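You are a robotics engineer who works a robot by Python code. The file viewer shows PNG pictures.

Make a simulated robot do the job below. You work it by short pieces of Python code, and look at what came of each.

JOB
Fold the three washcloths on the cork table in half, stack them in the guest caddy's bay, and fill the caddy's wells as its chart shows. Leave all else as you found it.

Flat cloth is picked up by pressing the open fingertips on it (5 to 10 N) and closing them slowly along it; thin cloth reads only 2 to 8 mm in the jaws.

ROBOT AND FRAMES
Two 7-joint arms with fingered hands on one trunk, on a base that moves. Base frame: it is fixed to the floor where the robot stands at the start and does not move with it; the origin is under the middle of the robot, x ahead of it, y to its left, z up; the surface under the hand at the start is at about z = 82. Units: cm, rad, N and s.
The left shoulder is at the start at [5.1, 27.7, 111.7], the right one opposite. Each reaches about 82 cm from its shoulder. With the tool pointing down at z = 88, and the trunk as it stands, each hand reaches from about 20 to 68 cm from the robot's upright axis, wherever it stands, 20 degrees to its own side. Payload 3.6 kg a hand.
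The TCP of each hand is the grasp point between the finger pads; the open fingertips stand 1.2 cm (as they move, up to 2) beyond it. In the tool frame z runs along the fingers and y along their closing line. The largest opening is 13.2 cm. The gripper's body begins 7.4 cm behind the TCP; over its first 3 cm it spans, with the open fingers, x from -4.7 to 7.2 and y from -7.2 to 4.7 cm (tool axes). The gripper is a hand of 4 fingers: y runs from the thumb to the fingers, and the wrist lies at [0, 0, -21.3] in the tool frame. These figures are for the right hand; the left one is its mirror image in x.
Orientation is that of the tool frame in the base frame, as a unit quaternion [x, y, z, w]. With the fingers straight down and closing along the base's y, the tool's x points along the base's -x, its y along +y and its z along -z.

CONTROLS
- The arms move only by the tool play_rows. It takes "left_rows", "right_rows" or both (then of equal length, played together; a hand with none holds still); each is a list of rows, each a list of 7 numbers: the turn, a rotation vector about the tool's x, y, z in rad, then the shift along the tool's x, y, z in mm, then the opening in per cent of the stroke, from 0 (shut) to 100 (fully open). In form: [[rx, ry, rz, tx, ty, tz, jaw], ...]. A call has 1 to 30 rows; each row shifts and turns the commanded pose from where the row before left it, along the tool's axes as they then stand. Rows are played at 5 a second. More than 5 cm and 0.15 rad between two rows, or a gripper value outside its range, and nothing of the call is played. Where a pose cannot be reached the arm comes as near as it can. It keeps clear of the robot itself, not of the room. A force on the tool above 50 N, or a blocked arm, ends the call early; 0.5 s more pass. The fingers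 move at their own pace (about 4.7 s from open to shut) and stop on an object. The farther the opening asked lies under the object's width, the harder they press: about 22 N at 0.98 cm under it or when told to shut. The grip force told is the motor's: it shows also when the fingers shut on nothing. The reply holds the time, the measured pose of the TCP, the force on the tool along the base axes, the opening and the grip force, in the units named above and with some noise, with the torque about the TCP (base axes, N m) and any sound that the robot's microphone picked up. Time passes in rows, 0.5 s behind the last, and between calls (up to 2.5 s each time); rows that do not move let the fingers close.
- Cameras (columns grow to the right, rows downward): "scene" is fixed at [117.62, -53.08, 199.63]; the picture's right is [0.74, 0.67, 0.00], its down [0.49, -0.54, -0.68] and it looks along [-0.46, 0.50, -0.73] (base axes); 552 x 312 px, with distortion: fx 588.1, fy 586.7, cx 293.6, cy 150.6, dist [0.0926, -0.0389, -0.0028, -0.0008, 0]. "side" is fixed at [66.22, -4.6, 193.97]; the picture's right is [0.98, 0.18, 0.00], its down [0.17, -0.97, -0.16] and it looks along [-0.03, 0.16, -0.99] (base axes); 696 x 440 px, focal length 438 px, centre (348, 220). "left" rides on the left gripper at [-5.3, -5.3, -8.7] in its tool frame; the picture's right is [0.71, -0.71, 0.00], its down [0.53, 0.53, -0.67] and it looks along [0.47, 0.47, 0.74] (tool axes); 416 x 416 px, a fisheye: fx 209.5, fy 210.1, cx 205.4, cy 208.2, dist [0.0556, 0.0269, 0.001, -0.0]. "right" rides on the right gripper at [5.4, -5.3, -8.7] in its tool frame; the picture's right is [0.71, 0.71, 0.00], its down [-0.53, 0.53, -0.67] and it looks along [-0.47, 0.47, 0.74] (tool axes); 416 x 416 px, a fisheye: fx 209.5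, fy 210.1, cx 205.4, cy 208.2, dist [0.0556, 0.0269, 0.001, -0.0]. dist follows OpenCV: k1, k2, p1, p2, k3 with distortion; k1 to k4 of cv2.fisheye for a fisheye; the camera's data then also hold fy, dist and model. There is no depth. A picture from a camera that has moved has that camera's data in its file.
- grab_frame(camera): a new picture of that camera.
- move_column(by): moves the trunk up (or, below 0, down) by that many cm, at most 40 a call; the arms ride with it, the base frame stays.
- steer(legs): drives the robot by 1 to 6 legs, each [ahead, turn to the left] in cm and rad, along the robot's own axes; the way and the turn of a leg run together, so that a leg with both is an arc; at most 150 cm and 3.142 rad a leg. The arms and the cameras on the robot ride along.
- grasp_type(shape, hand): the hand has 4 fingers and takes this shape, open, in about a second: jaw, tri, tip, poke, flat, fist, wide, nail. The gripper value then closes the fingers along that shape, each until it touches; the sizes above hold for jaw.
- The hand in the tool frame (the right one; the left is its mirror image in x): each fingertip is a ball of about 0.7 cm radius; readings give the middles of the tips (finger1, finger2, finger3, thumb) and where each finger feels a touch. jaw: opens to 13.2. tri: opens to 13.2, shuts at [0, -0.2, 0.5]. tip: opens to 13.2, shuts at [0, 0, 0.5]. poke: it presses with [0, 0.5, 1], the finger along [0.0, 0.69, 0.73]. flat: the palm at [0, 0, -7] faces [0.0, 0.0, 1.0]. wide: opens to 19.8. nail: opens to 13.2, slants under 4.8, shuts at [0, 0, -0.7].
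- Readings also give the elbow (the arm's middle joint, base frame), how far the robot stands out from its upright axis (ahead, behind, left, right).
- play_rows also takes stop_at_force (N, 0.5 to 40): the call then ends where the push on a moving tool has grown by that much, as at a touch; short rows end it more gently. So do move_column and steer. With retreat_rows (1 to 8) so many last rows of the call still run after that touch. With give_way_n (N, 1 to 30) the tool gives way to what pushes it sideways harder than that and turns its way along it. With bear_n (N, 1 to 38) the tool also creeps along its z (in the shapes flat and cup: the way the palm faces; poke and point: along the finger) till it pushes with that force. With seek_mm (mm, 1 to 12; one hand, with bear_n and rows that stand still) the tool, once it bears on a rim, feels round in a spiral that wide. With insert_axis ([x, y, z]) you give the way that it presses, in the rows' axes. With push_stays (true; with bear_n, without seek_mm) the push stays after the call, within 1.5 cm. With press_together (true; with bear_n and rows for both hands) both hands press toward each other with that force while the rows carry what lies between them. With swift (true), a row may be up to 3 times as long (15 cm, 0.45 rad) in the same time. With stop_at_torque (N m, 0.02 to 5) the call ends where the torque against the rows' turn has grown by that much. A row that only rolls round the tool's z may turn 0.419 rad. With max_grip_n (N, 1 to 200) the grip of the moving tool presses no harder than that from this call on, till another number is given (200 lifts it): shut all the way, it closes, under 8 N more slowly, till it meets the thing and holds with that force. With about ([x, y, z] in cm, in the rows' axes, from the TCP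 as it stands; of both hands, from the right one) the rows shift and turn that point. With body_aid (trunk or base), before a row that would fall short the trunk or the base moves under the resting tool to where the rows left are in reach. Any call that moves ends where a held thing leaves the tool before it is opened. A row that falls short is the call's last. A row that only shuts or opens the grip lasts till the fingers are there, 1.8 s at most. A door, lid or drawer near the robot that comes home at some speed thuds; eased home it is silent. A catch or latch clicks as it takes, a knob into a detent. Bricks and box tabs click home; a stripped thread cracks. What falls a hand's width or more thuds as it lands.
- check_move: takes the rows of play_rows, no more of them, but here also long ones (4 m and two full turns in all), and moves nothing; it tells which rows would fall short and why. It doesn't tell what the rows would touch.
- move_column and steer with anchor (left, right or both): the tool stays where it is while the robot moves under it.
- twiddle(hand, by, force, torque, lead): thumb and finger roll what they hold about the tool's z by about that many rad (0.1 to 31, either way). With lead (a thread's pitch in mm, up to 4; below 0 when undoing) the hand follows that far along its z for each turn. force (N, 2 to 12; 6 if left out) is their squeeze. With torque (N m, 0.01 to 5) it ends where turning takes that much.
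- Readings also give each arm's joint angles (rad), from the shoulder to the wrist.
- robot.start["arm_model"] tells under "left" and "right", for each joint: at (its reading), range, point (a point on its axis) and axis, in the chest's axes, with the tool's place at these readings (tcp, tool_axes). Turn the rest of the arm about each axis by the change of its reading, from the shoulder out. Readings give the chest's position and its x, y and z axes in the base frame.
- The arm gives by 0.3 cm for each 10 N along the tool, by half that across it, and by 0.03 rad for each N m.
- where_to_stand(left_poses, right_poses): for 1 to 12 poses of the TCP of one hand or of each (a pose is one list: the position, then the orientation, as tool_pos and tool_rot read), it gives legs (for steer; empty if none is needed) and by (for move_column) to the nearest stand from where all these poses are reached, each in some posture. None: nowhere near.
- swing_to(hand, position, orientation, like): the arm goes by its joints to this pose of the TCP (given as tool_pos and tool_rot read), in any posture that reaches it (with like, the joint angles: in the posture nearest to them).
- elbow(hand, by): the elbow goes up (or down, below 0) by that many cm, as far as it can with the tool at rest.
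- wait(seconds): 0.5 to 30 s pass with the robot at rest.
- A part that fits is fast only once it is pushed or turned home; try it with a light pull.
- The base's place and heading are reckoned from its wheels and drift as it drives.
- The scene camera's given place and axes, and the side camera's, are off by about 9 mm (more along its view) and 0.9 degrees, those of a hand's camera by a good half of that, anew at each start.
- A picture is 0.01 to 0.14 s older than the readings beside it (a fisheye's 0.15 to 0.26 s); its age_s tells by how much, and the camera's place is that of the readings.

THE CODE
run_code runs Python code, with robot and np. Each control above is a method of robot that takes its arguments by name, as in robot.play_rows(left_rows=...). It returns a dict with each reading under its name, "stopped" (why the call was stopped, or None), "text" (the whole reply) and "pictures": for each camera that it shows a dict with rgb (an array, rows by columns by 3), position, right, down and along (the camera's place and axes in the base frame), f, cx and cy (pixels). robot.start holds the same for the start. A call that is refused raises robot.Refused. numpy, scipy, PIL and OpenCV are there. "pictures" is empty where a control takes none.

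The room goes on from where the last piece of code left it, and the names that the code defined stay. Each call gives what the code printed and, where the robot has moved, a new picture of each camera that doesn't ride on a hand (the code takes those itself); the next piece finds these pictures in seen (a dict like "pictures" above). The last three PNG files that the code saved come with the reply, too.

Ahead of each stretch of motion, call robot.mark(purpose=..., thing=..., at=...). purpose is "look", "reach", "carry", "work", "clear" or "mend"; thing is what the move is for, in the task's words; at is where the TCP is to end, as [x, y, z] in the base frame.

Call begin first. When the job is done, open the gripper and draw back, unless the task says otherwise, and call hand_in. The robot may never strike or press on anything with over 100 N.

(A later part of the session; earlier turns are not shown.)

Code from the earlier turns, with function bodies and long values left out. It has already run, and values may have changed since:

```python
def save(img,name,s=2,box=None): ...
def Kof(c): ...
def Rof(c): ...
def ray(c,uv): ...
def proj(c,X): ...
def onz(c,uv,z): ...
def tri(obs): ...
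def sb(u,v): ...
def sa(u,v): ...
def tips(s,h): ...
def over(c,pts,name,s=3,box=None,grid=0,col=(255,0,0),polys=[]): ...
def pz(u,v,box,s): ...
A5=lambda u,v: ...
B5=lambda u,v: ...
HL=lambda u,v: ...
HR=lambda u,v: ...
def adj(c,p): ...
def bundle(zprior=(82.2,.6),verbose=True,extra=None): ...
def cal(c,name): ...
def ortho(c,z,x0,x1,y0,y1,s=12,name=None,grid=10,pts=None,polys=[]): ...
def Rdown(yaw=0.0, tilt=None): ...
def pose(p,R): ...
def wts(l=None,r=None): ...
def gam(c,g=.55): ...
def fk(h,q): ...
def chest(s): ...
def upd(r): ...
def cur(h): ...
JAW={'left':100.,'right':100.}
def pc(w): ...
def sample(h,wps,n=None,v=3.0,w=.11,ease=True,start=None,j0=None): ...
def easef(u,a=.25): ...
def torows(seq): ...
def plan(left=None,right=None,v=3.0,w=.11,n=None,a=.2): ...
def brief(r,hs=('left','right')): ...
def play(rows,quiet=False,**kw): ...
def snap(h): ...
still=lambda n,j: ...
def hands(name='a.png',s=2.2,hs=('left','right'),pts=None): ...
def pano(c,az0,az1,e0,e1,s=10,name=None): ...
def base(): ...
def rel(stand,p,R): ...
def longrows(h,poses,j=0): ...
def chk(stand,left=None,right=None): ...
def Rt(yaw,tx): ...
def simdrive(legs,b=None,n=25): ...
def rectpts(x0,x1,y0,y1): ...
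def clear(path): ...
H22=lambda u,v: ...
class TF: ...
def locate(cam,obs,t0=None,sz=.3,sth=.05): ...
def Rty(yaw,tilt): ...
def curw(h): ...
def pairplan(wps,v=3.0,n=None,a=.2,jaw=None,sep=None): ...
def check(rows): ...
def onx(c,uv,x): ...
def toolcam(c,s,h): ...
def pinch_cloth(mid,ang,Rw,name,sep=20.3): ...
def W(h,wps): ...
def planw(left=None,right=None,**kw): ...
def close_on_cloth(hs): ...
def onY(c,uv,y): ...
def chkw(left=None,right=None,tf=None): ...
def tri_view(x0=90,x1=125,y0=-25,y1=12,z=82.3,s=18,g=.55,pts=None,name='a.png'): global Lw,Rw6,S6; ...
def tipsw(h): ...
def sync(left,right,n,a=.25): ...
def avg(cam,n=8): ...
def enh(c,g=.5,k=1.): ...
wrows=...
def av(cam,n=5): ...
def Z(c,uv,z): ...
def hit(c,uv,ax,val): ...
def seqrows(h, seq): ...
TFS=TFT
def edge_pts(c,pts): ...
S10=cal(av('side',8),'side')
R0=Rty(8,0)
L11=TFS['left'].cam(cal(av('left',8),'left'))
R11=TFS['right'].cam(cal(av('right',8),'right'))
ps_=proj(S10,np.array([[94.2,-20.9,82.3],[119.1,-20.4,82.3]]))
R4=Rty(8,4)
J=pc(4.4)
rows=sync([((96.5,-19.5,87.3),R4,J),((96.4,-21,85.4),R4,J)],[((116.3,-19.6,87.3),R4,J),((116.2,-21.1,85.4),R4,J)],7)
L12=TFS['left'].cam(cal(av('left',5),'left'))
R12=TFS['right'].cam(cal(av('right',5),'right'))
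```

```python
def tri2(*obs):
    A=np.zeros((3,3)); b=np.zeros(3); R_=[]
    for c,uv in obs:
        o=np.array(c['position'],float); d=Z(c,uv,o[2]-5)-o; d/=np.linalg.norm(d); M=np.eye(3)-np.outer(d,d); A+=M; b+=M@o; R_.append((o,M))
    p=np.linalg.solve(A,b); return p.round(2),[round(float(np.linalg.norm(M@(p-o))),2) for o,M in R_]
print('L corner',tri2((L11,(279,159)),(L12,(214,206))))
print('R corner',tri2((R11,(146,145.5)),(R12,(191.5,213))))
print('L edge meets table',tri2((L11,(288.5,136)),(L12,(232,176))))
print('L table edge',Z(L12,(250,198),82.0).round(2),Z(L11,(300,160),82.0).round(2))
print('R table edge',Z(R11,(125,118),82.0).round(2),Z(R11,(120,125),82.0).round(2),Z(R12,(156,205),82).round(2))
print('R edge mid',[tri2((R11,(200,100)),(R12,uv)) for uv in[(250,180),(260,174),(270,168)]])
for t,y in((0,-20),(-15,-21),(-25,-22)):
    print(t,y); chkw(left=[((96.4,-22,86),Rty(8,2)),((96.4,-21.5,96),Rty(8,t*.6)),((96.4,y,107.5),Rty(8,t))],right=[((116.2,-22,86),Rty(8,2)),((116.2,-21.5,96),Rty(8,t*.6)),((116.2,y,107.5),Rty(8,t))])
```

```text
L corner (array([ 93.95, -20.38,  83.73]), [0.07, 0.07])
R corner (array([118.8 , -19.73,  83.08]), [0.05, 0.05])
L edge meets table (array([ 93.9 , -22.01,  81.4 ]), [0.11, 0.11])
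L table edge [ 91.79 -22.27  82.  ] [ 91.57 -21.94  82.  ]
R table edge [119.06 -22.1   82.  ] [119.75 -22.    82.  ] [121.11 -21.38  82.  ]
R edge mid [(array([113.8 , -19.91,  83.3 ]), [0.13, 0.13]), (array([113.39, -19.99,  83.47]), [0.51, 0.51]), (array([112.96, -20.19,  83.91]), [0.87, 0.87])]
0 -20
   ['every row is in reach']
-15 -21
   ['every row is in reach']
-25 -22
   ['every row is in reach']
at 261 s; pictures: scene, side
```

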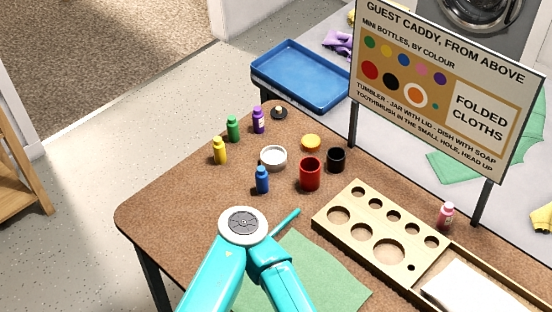

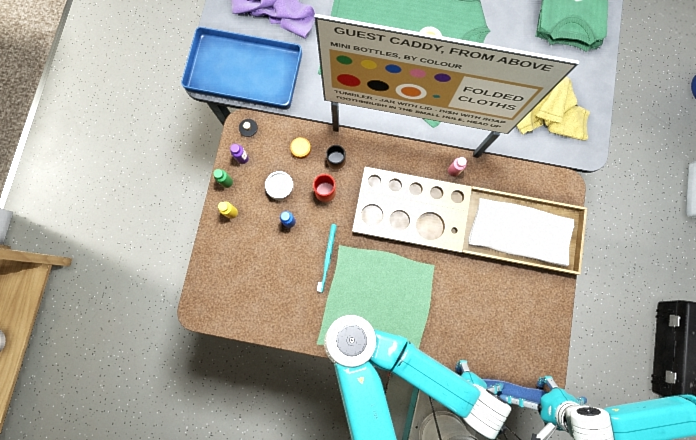

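```python
J=JAW['left']
RL,RR=Rty(8,4.5),Rty(8,5.5)
robot.mark(purpose='mend',thing='blue washcloth',at=[96.4,-20,83.2])
rows=sync([((96.4,-21.0,83.9),RL),((96.4,-20.75,83.22),RL)],[((116.2,-21.1,83.9),RR),((116.2,-20.85,83.2),RR)],5)
rows['left_rows']+=wrows('left',(0,1.0,0),5,J); rows['right_rows']+=wrows('right',(0,1.0,0),5,J)
r=play(rows,stop_at_force=2.5); print(tipsw('left').round(2),tipsw('right').round(2))
ps=hands('a.png')
```

```text
t 263.9 stopped: stopped in row 10 (right hand): the force on the tool changed by as much as was asked; the commanded pose now lies on the row's line, as far along as the tool got
  left pos [95.41, -19.16, 83.28] rot [-0.071, 0.997, 0.037, -0.004] F [0.2, -0.3, 0.6] w 4.44 gf 0.1 elb [67.58, -14.1, 105.99]
  right pos [115.76, -18.89, 83.71] rot [-0.07, 0.996, 0.049, -0.003] F [0.1, -3.0, 1.1] w 4.41 gf 0.1 elb [144.4, -15.61, 104.71]
  + left joints allow a turn about the tool's z of [1.92, -4.189]
  + right joints allow a turn about the tool's z of [1.396, -4.887]
  + stopped in row 10 (right hand) the force on the tool changed by as much as was asked; the commanded pose now lies on the row's line, as far along as the tool got
[[105.91 -18.8   84.25]
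 [ 96.09 -17.18  82.99]
 [ 87.14 -21.44  84.08]
 [ 96.81 -22.96  82.57]] [[106.82 -21.57  84.12]
 [115.82 -17.3   82.96]
 [125.43 -19.04  83.97]
 [116.65 -23.06  82.37]]
at 265 s; pictures: scene, side, a.png
```

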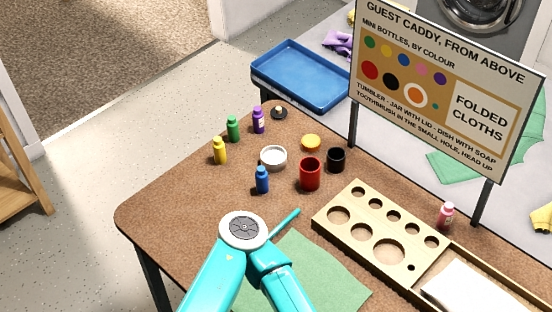

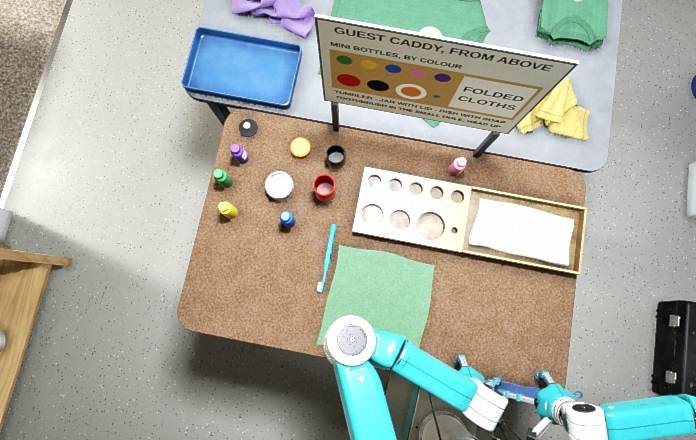

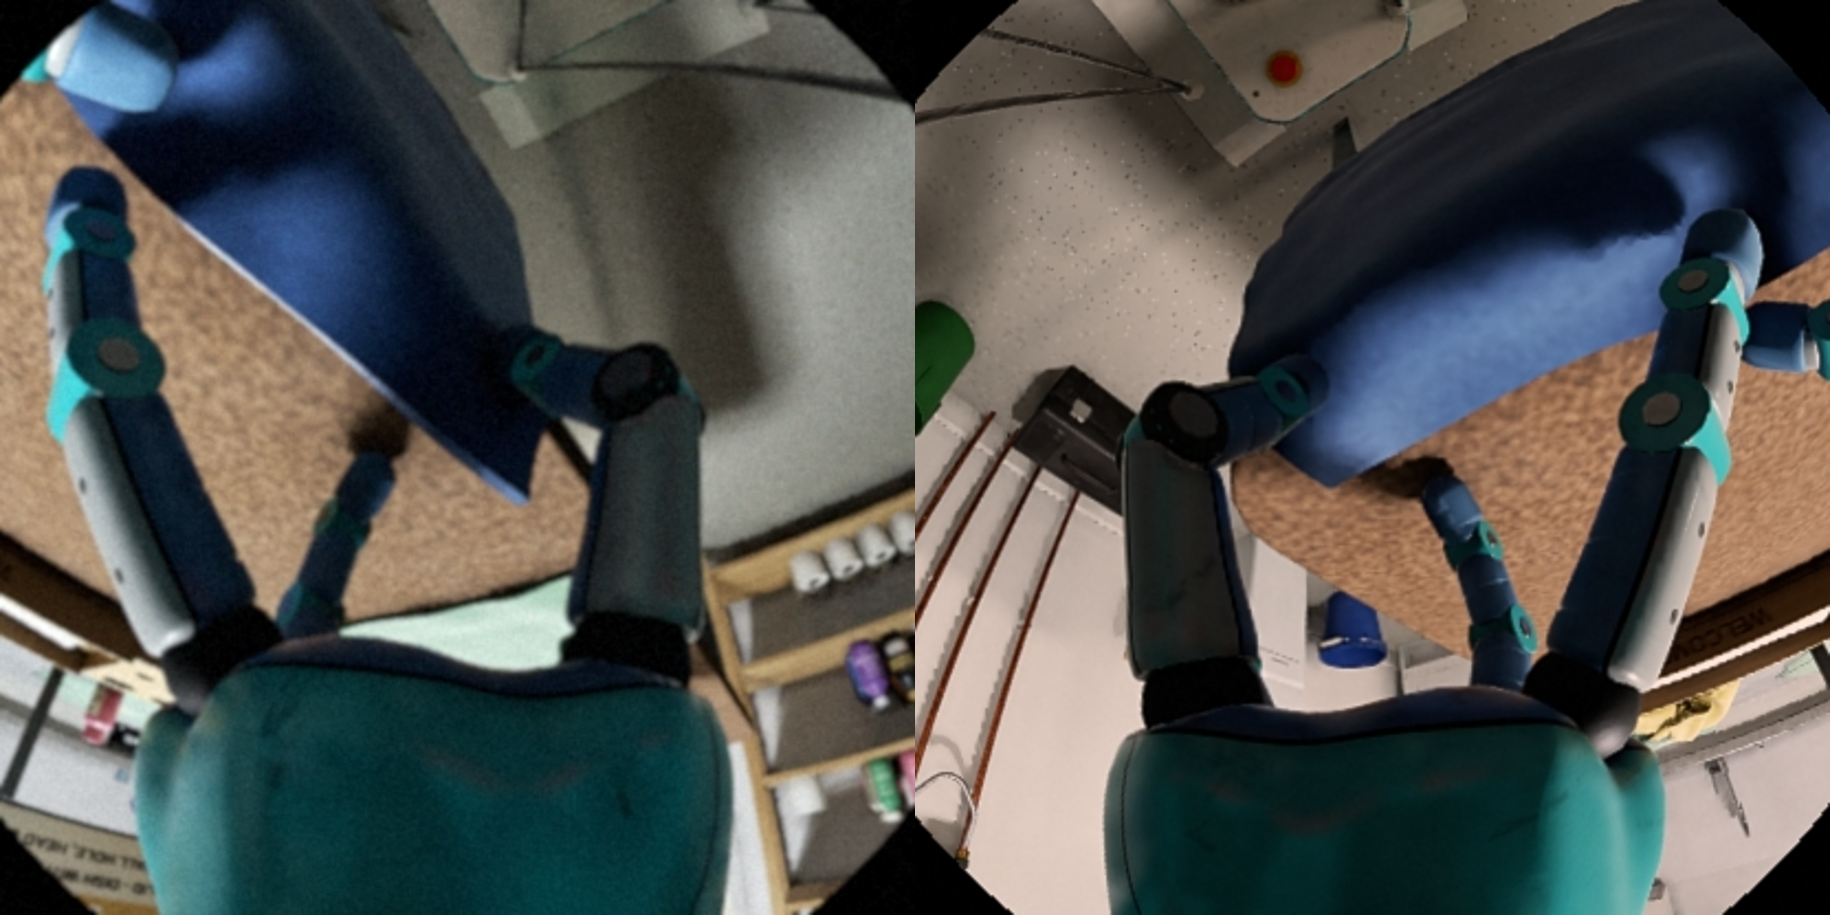

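```python
def scoop(h,w0,shift,dz,n=10):
    R=cur(h)[1]; y=R.apply([0,1,0]); y[2]=0; y/=np.linalg.norm(y)
    v=R.inv().apply(-y*shift+np.array([0,0,dz]))*10/n
    return [[0,0,0,*map(float,v),pc(w)] for w in np.linspace(w0,.25,n+1)[1:]]+still(3,0)
robot.mark(purpose='mend',thing='blue washcloth',at=[96.7,-22,83.2])
r=play({'left_rows':scoop('left',4.4,1.85,-.05)}); print(r['left_fingertips'],r['right_contact_force'])
ps=hands('a.png')
```

```text
t 268.3 stopped: None
  left pos [95.64, -20.96, 83.22] rot [-0.071, 0.997, 0.037, -0.004] F [0.1, -0.4, 0.1] w 1.15 gf 21.9 elb [68.3, -14.21, 104.1]
  + left_mean force [-0.06, -0.34, 0.1]
  + right_mean force [-0.1, -2.16, 1.5]
  + left joints allow a turn about the tool's z of [1.92, -4.189]
[[-8.02, -0.05, 0.22], [-0.02, 0.53, 0.26], [8.14, -0.04, 0.15], [-0.03, -0.76, 0.34]] [0.0, -2.0, 1.8]
at 268 s; pictures: scene, side, a.png
```

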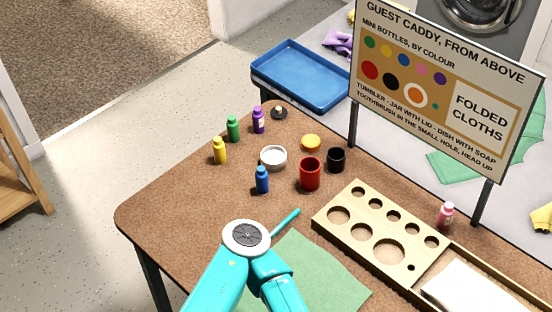

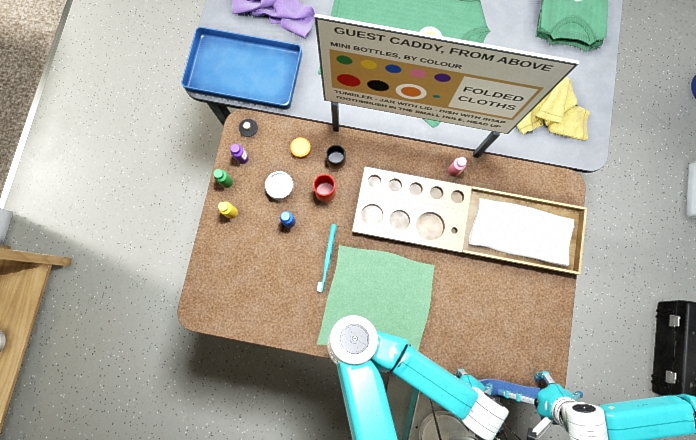

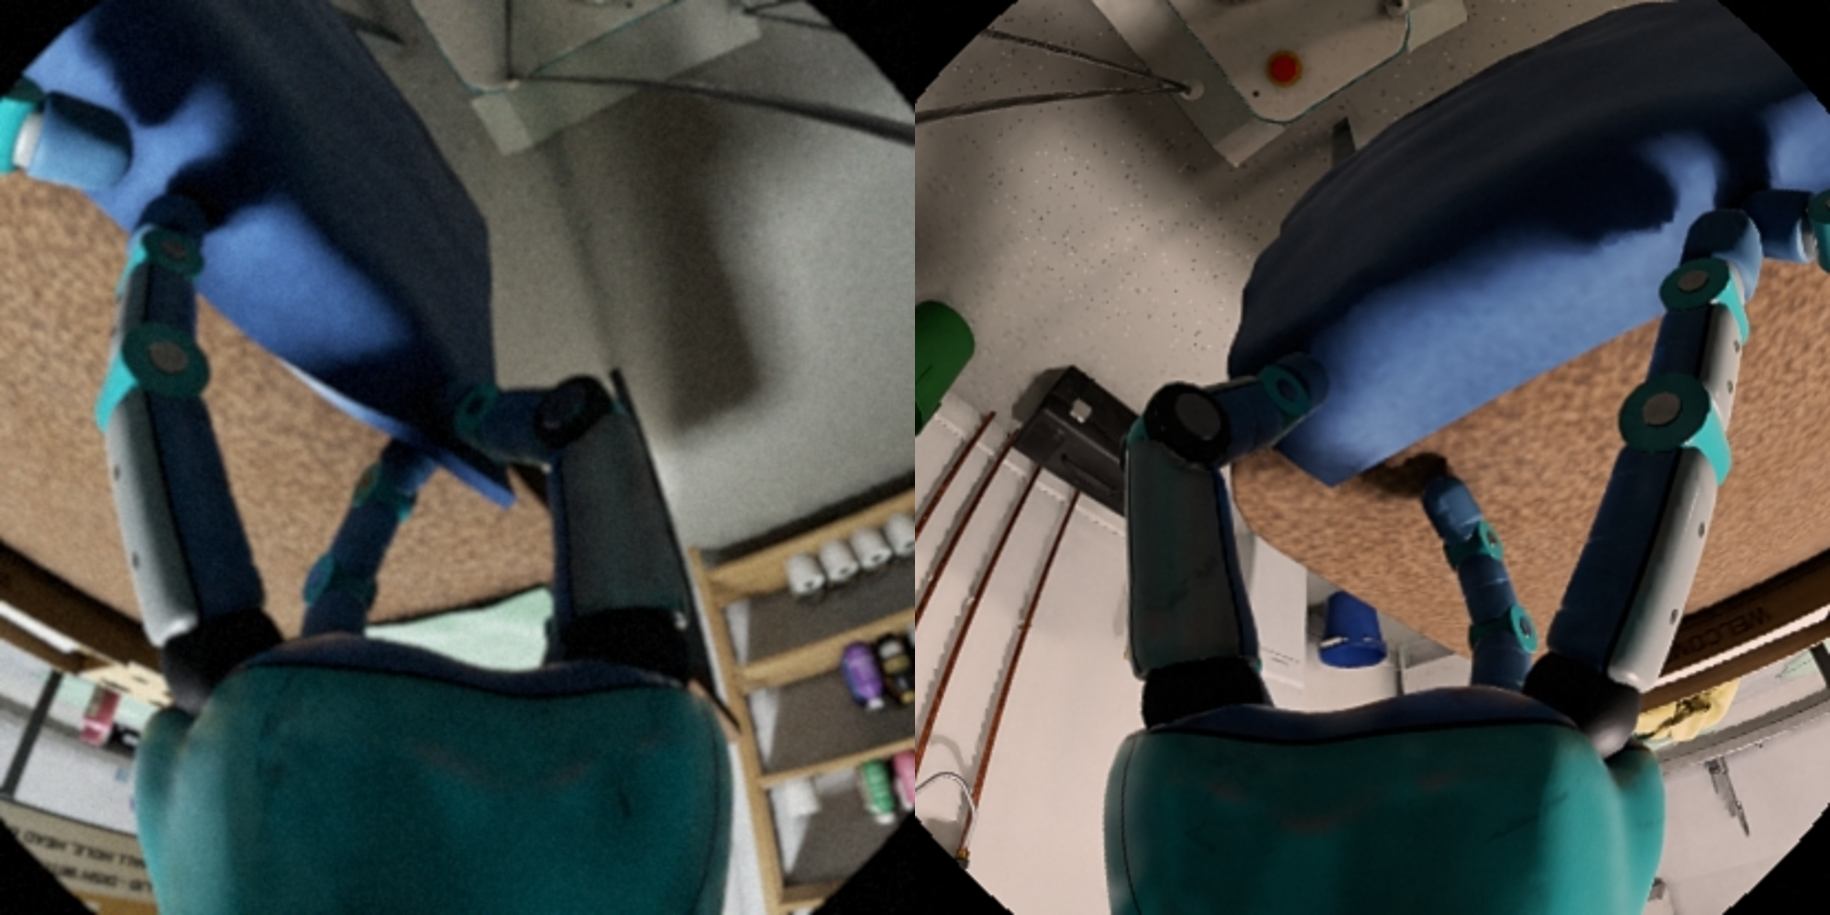

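```python
robot.mark(purpose='mend',thing='blue washcloth',at=[116.5,-22,83.2])
rows=scoop('right',4.4,1.95,.2)
dz=cur('right')[1].inv().apply([0,0,-1.])
for i in(0,1): rows[i]=list(rows[i]); rows[i][3:6]=[float(a+b*1.3) for a,b in zip(rows[i][3:6],dz)]
r=play({'right_rows':rows}); print(r['right_fingertips'],r['left_gripper_width'])
ps=hands('a.png')
```

```text
t 271.5 stopped: None
  right pos [115.97, -20.82, 83.62] rot [-0.07, 0.996, 0.049, -0.002] F [-0.7, 0.1, 0.1] w 1.68 gf 22.0 elb [144.2, -15.69, 104.28]
  + left_mean force [0.28, -0.51, 0.43]
  + right_mean force [-0.64, 0.14, 0.1]
  + right joints allow a turn about the tool's z of [1.396, -4.887]
[[8.08, -0.01, 0.26], [-0.01, 0.46, -0.05], [-8.04, -0.01, 0.18], [-0.09, -0.97, 0.18]] 1.15
at 272 s; pictures: scene, side, a.png
```

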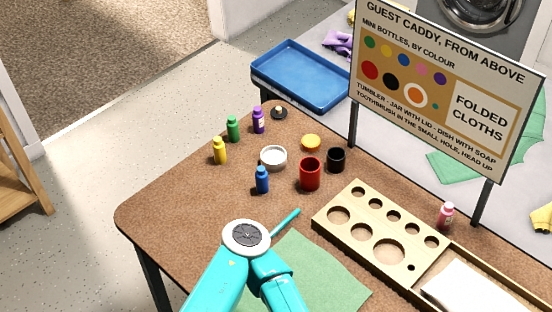

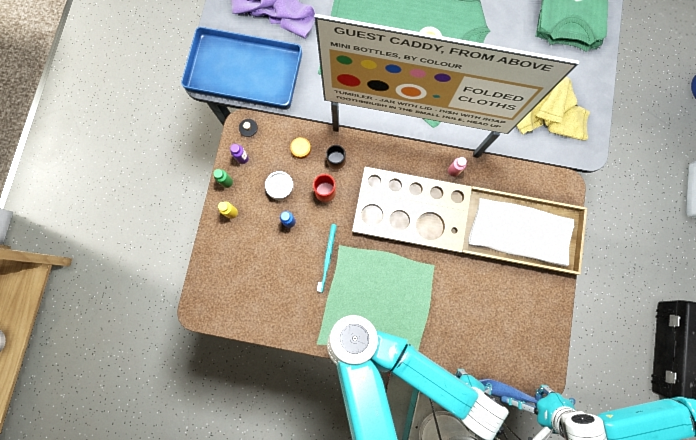

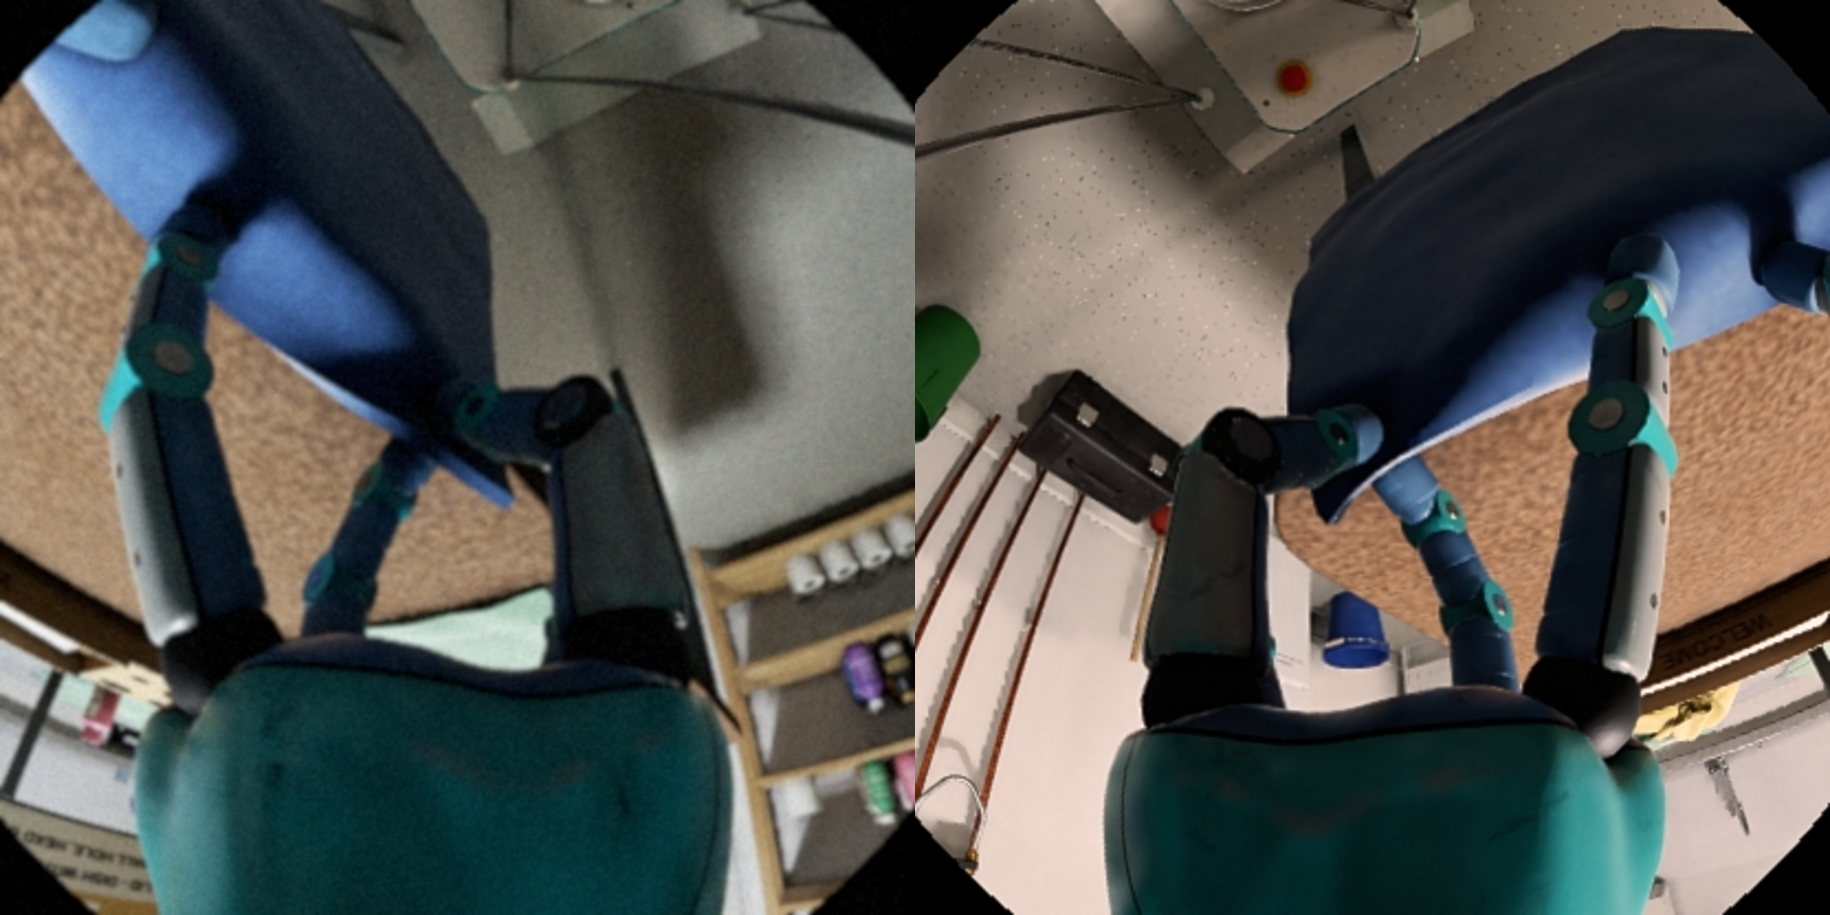

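```python
robot.mark(purpose='mend',thing='blue washcloth',at=[96.6,-23.3,87])
rows=pairplan([((106.5,-23.0,84.2),-.5,Rty(8,-2),0),((106.5,-23.6,87),-.3,Rty(8,-10),0)],n=7)
if check(rows):
    r=play(rows,stop_at_force=4); print(r['left_fingertips'],r['right_fingertips'])
ps=hands('a.png')
```

```text
['every row is in reach']
t 274.6 stopped: None
  left pos [95.64, -22.6, 86.99] rot [-0.068, 0.994, -0.083, 0.007] F [0.2, 0.1, 0.0] w 1.15 gf 21.9 elb [66.6, -14.6, 106.1]
  right pos [116.01, -22.33, 87.42] rot [-0.071, 0.994, -0.085, 0.006] F [0.0, -0.6, -0.8] w 1.5 gf 21.6 elb [144.11, -15.42, 105.41]
  + left joints allow a turn about the tool's z of [1.745, -4.189]
  + right joints allow a turn about the tool's z of [1.222, -4.538]
[[-7.57, 0.0, 0.36], [0.02, 0.48, 0.18], [8.14, -0.04, 0.15], [-0.03, -0.76, 0.34]] [[8.07, -0.02, 0.11], [-0.01, 0.46, -0.05], [-8.04, -0.01, 0.18], [-0.09, -0.97, 0.18]]
at 276 s; pictures: scene, side, a.png
```

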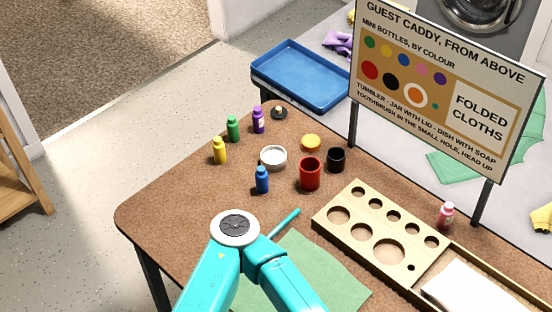

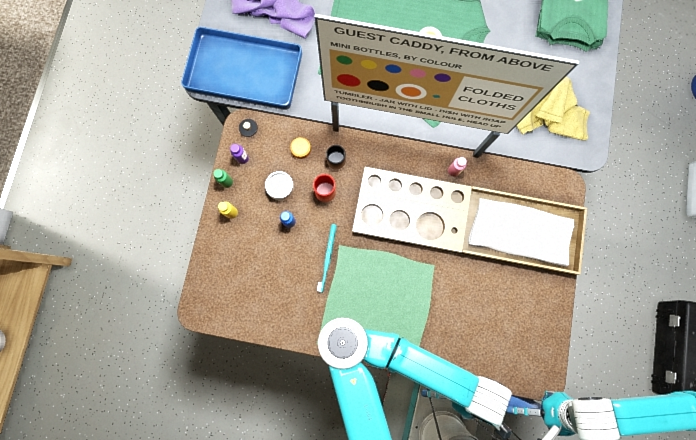

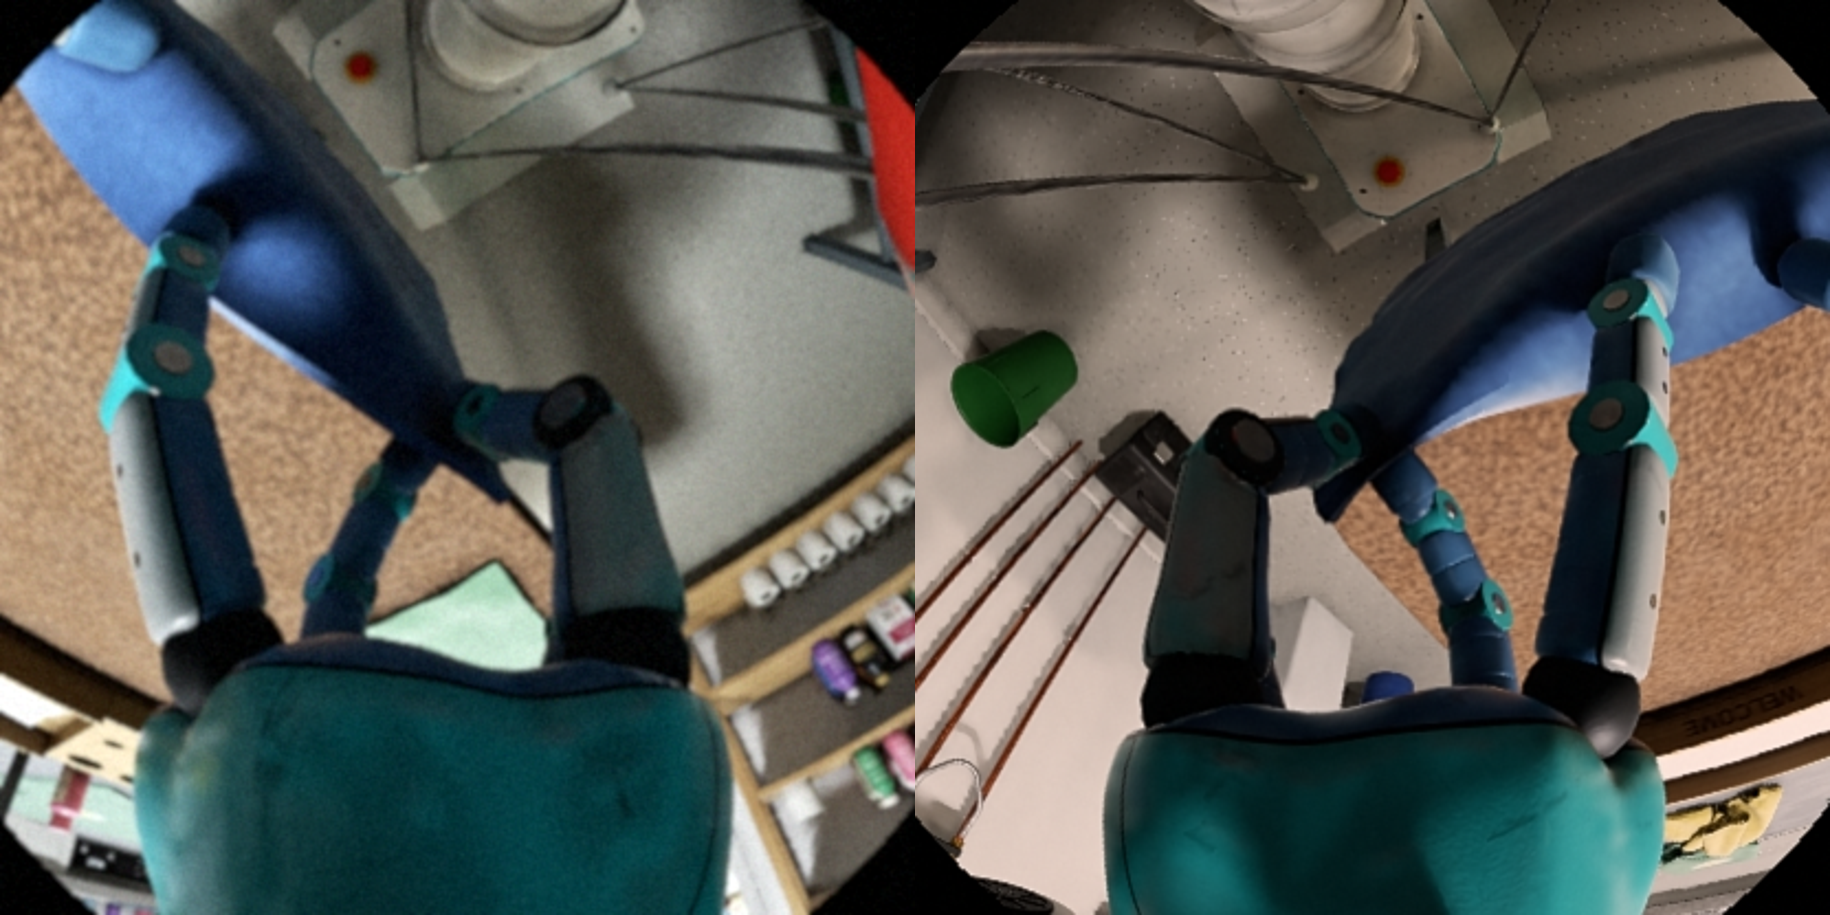

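```python
robot.mark(purpose='mend',thing='blue washcloth',at=[96.6,2.8,84.3])
rows=pairplan([((106.5,-23.6,95),0,Rty(8,-20),0),((106.5,-21.5,102.5),0,Rty(8,-22),0),((106.5,-14.8,103.2),0,Rty(8,-22),0),((106.5,-8.0,100.6),0,Rty(8,-20),0),((106.5,-2.8,95.8),0,Rty(8,-16),0),((106.5,1.0,89.7),0,Rty(8,-10),0),((106.5,2.8,84.5),0,Rty(8,-3),0)],n=30,a=.15)
if check(rows):
    r=play(rows); print(r['left_fingertips'],r['right_fingertips'])
ps=hands('a.png'); tri_view(88,124,-26,10,z=82.3,s=17,name='b.png')
```

```text
['every row is in reach']
t 283.4 stopped: None
  left pos [95.53, 3.75, 84.32] rot [-0.072, 0.997, -0.029, 0.002] F [0.0, 0.1, 0.5] w 1.15 gf 22.3 elb [71.91, -11.79, 109.09]
  right pos [116.02, 4.12, 84.84] rot [-0.066, 0.997, -0.03, -0.001] F [-0.1, -0.1, 0.0] w 1.36 gf 22.4 elb [137.11, -14.11, 110.3]
  + left joints allow a turn about the tool's z of [1.047, -4.887]
  + right joints allow a turn about the tool's z of [2.269, -3.665]
[[-7.48, -0.01, 0.32], [0.02, 0.48, 0.18], [8.35, 0.12, 0.11], [-0.03, -0.76, 0.34]] [[8.3, -0.01, 0.08], [0.04, 0.47, 0.07], [-8.32, 0.02, 0.05], [0.05, -0.84, 0.22]]
at 283 s; pictures: scene, side, a.png, b.png
```

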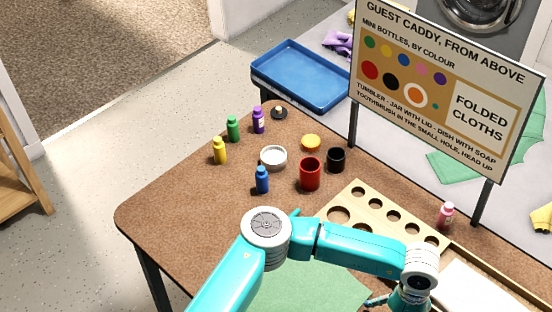

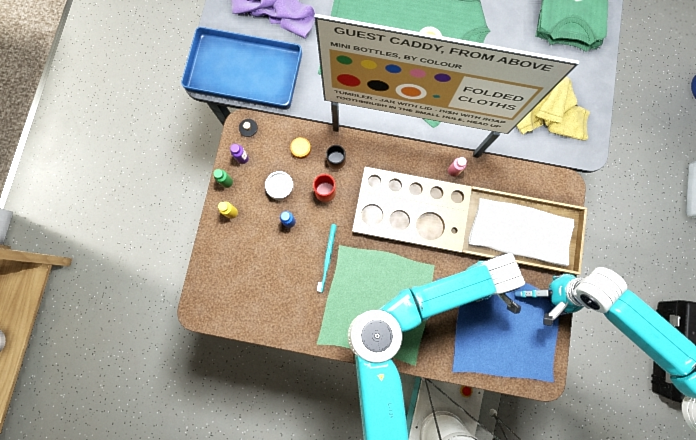

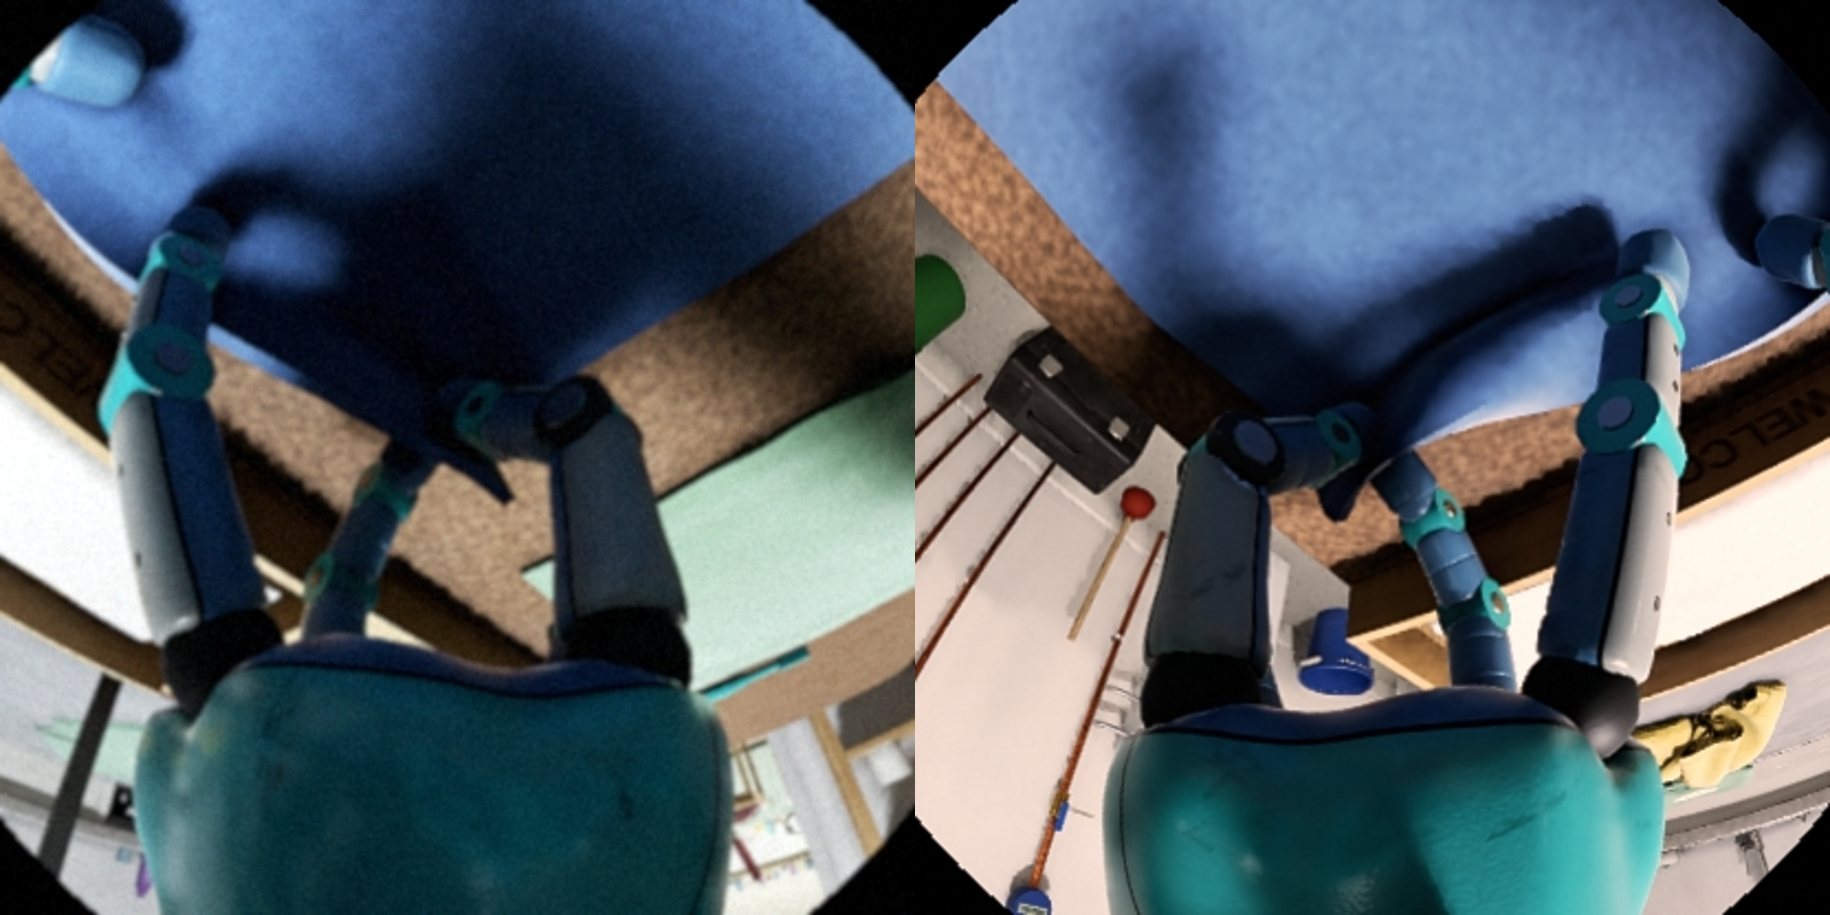

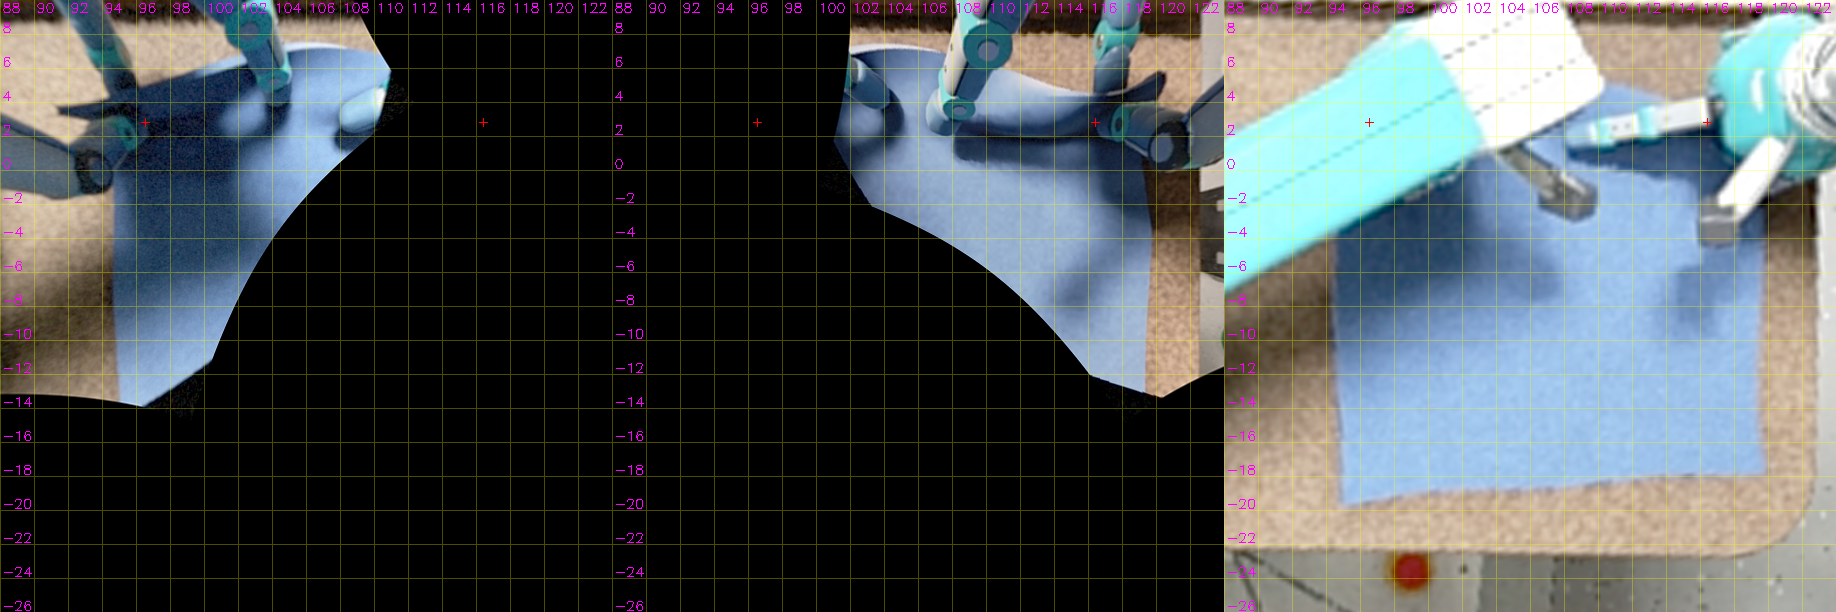

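```python
robot.mark(purpose='mend',thing='blue washcloth',at=[97.3,-7,88])
r=play({'left_rows':[[0,0,0,0,0,0,pc(3.0)]],'right_rows':[[0,0,0,0,0,0,pc(3.0)]]},quiet=True); print(r['stopped'])
Ry=Rty(11,0); J=pc(4.6)
rows=sync([((96.5,3.2,87.6),Rty(8,-2),pc(3.6)),((96.9,-1.5,89),Ry,J),((97.2,-7.2,88),Ry,J)],[((116.5,3.2,87.6),Rty(8,-2),pc(3.6)),((116.8,-.8,89),Ry,J),((117.1,-5.8,88),Ry,J)],10)
if check(rows): r=play(rows)
ps=hands('a.png'); tri_view(88,124,-26,10,z=82.3,s=17,name='b.png')
```

```text
None
['every row is in reach']
t 287.0 stopped: None
  left pos [96.21, -6.25, 88.01] rot [-0.096, 0.995, 0.002, -0.002] F [0.0, 0.1, 0.1] w 4.65 gf 0.1 elb [68.21, -13.2, 111.79]
  right pos [116.76, -4.49, 88.32] rot [-0.098, 0.995, 0.004, 0.0] F [-0.1, 0.2, -0.1] w 4.3 gf 0.1 elb [143.71, -14.7, 113.51]
  + left joints allow a turn about the tool's z of [1.396, -4.538]
  + right joints allow a turn about the tool's z of [1.92, -4.014]
at 287 s; pictures: scene, side, a.png, b.png
```

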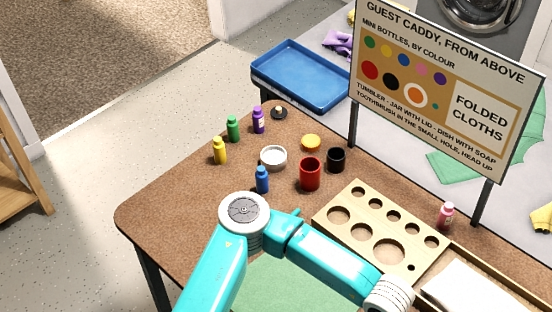

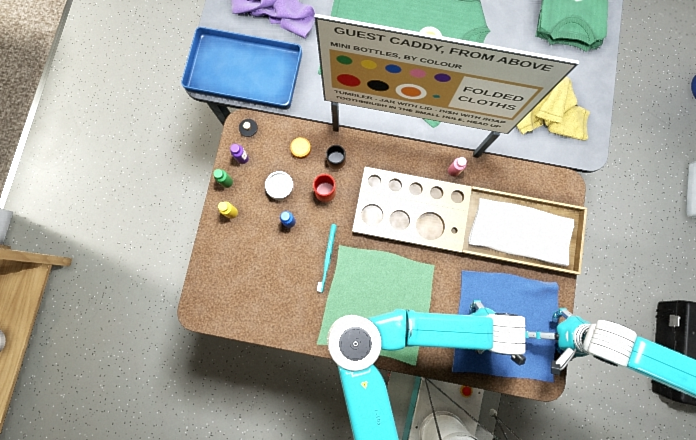

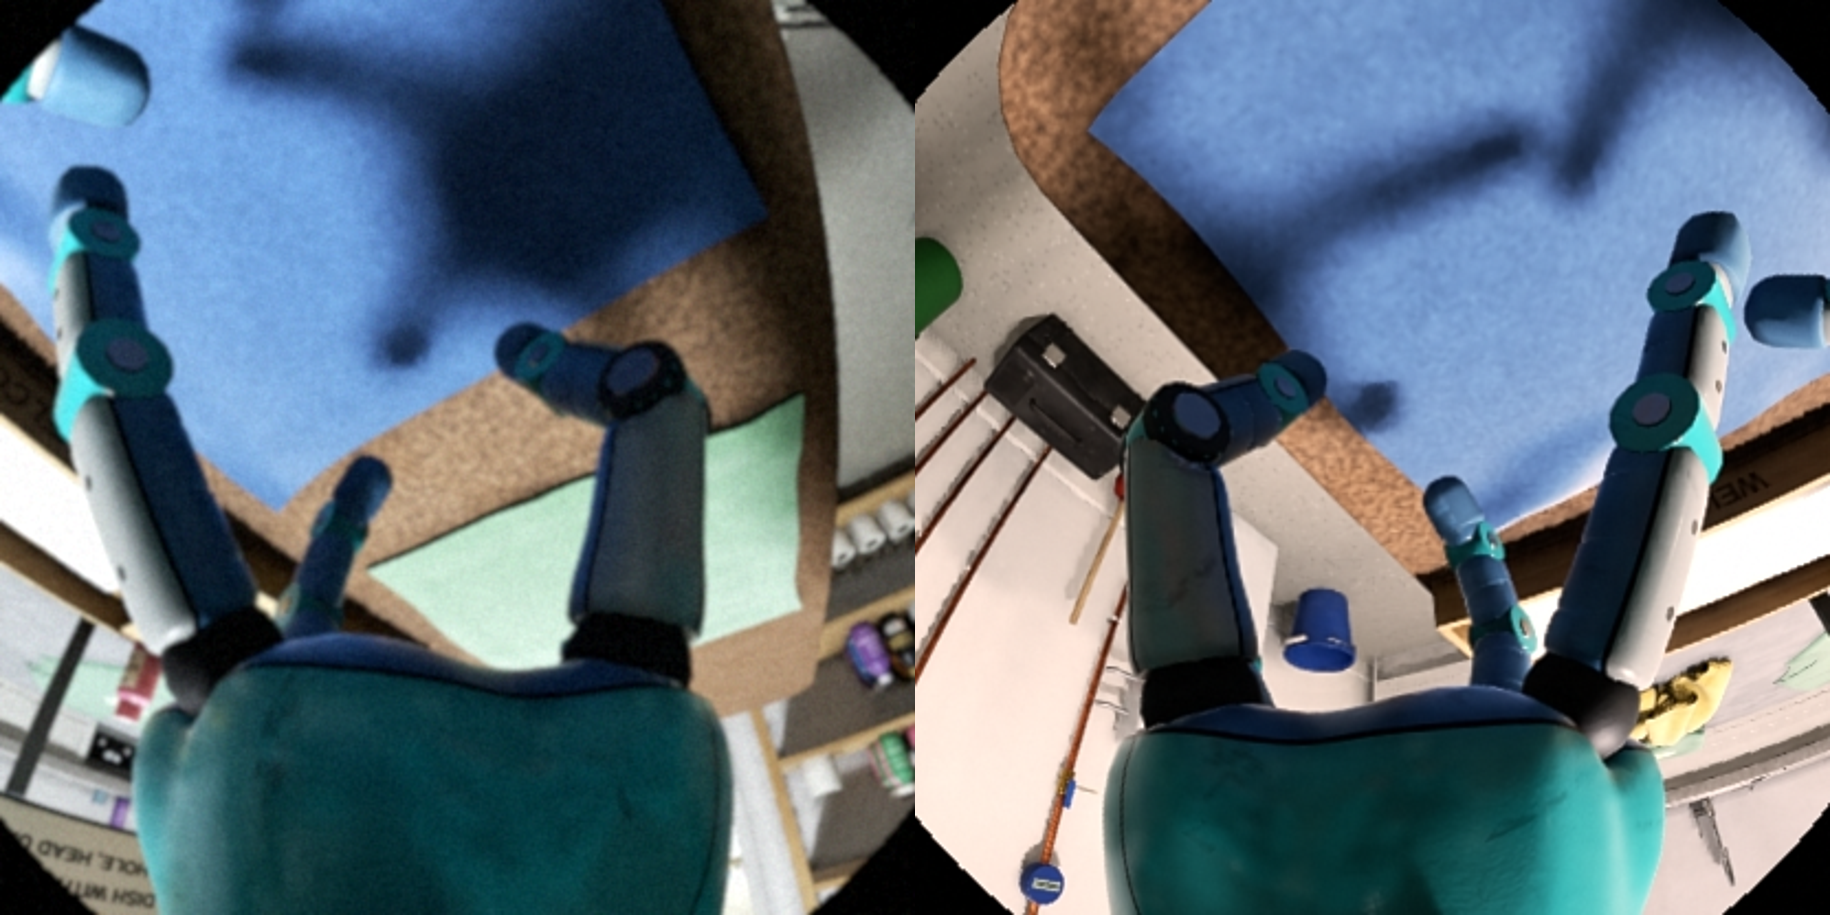

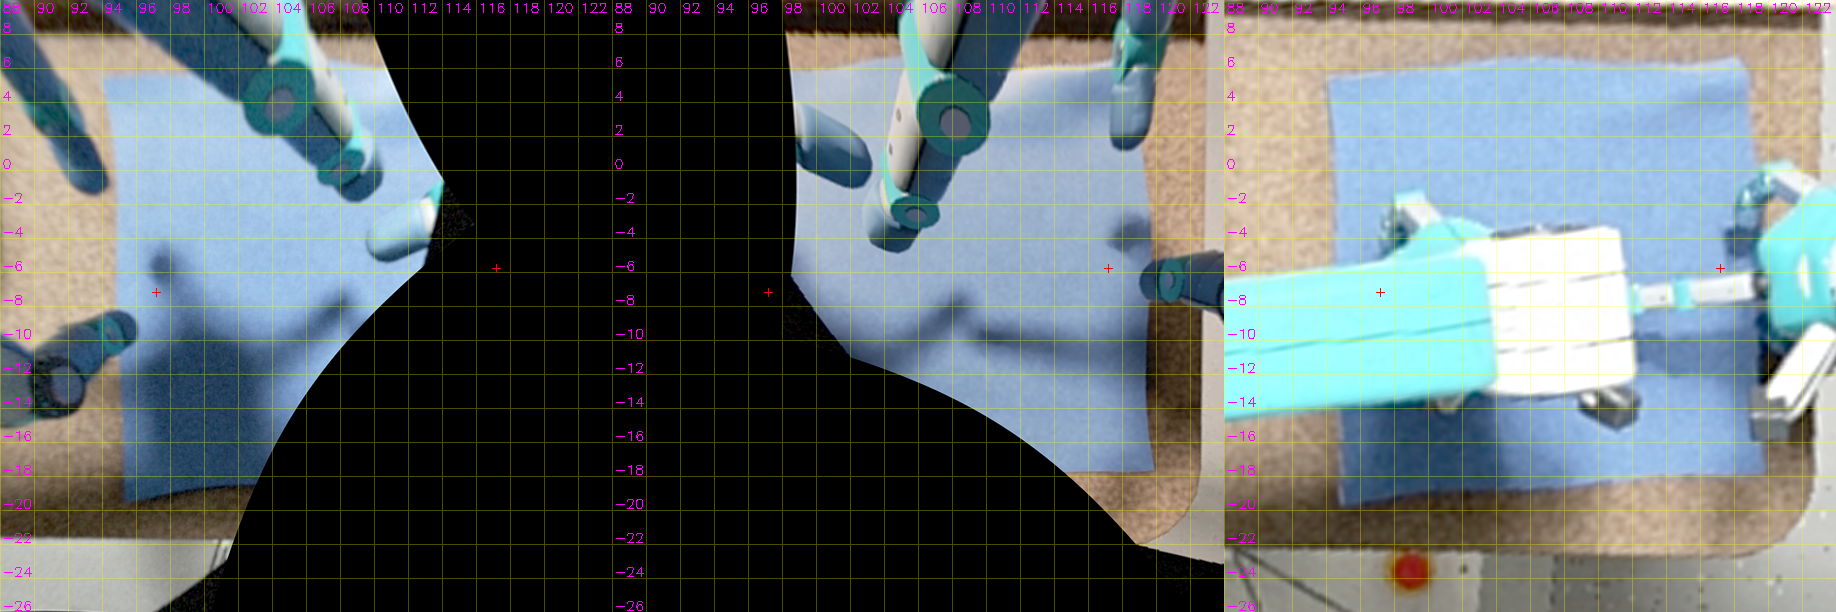

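```python
robot.mark(purpose='reach',thing='blue washcloth',at=[97.3,-6.4,83.1])
rows=sync([((97.3,-6.4,84.3),Ry),((97.3,-6.4,83.08),Ry)],[((117.1,-5.15,84.35),Ry),((117.1,-5.15,83.15),Ry)],9,a=.35)
r=play(rows); print(tipsw('left').round(2),tipsw('right').round(2))
tri_view(88,124,-26,10,z=82.3,s=17,name='b.png',pts=list(tipsw('left')[[1,3]])+list(tipsw('right')[[1,3]]))
```

```text
t 289.3 stopped: None
  left pos [96.28, -5.49, 83.34] rot [-0.095, 0.995, -0.001, 0.0] F [-1.2, -0.9, 6.5] w 4.62 gf 0.0 elb [68.69, -13.11, 108.99]
  right pos [116.53, -3.92, 83.82] rot [-0.095, 0.995, 0.002, 0.002] F [-0.1, 0.6, 6.6] w 4.48 gf 0.0 elb [142.81, -14.49, 111.11]
  + left joints allow a turn about the tool's z of [1.396, -4.538]
  + right joints allow a turn about the tool's z of [1.92, -4.014]
[[106.66  -4.54  84.3 ]
 [ 96.75  -3.61  82.81]
 [ 87.95  -8.21  84.13]
 [ 97.84  -9.38  82.85]] [[107.82  -6.95  84.05]
 [116.38  -2.29  82.94]
 [126.12  -3.42  84.05]
 [117.49  -8.05  82.9 ]]
at 289 s; pictures: scene, side, b.png
```

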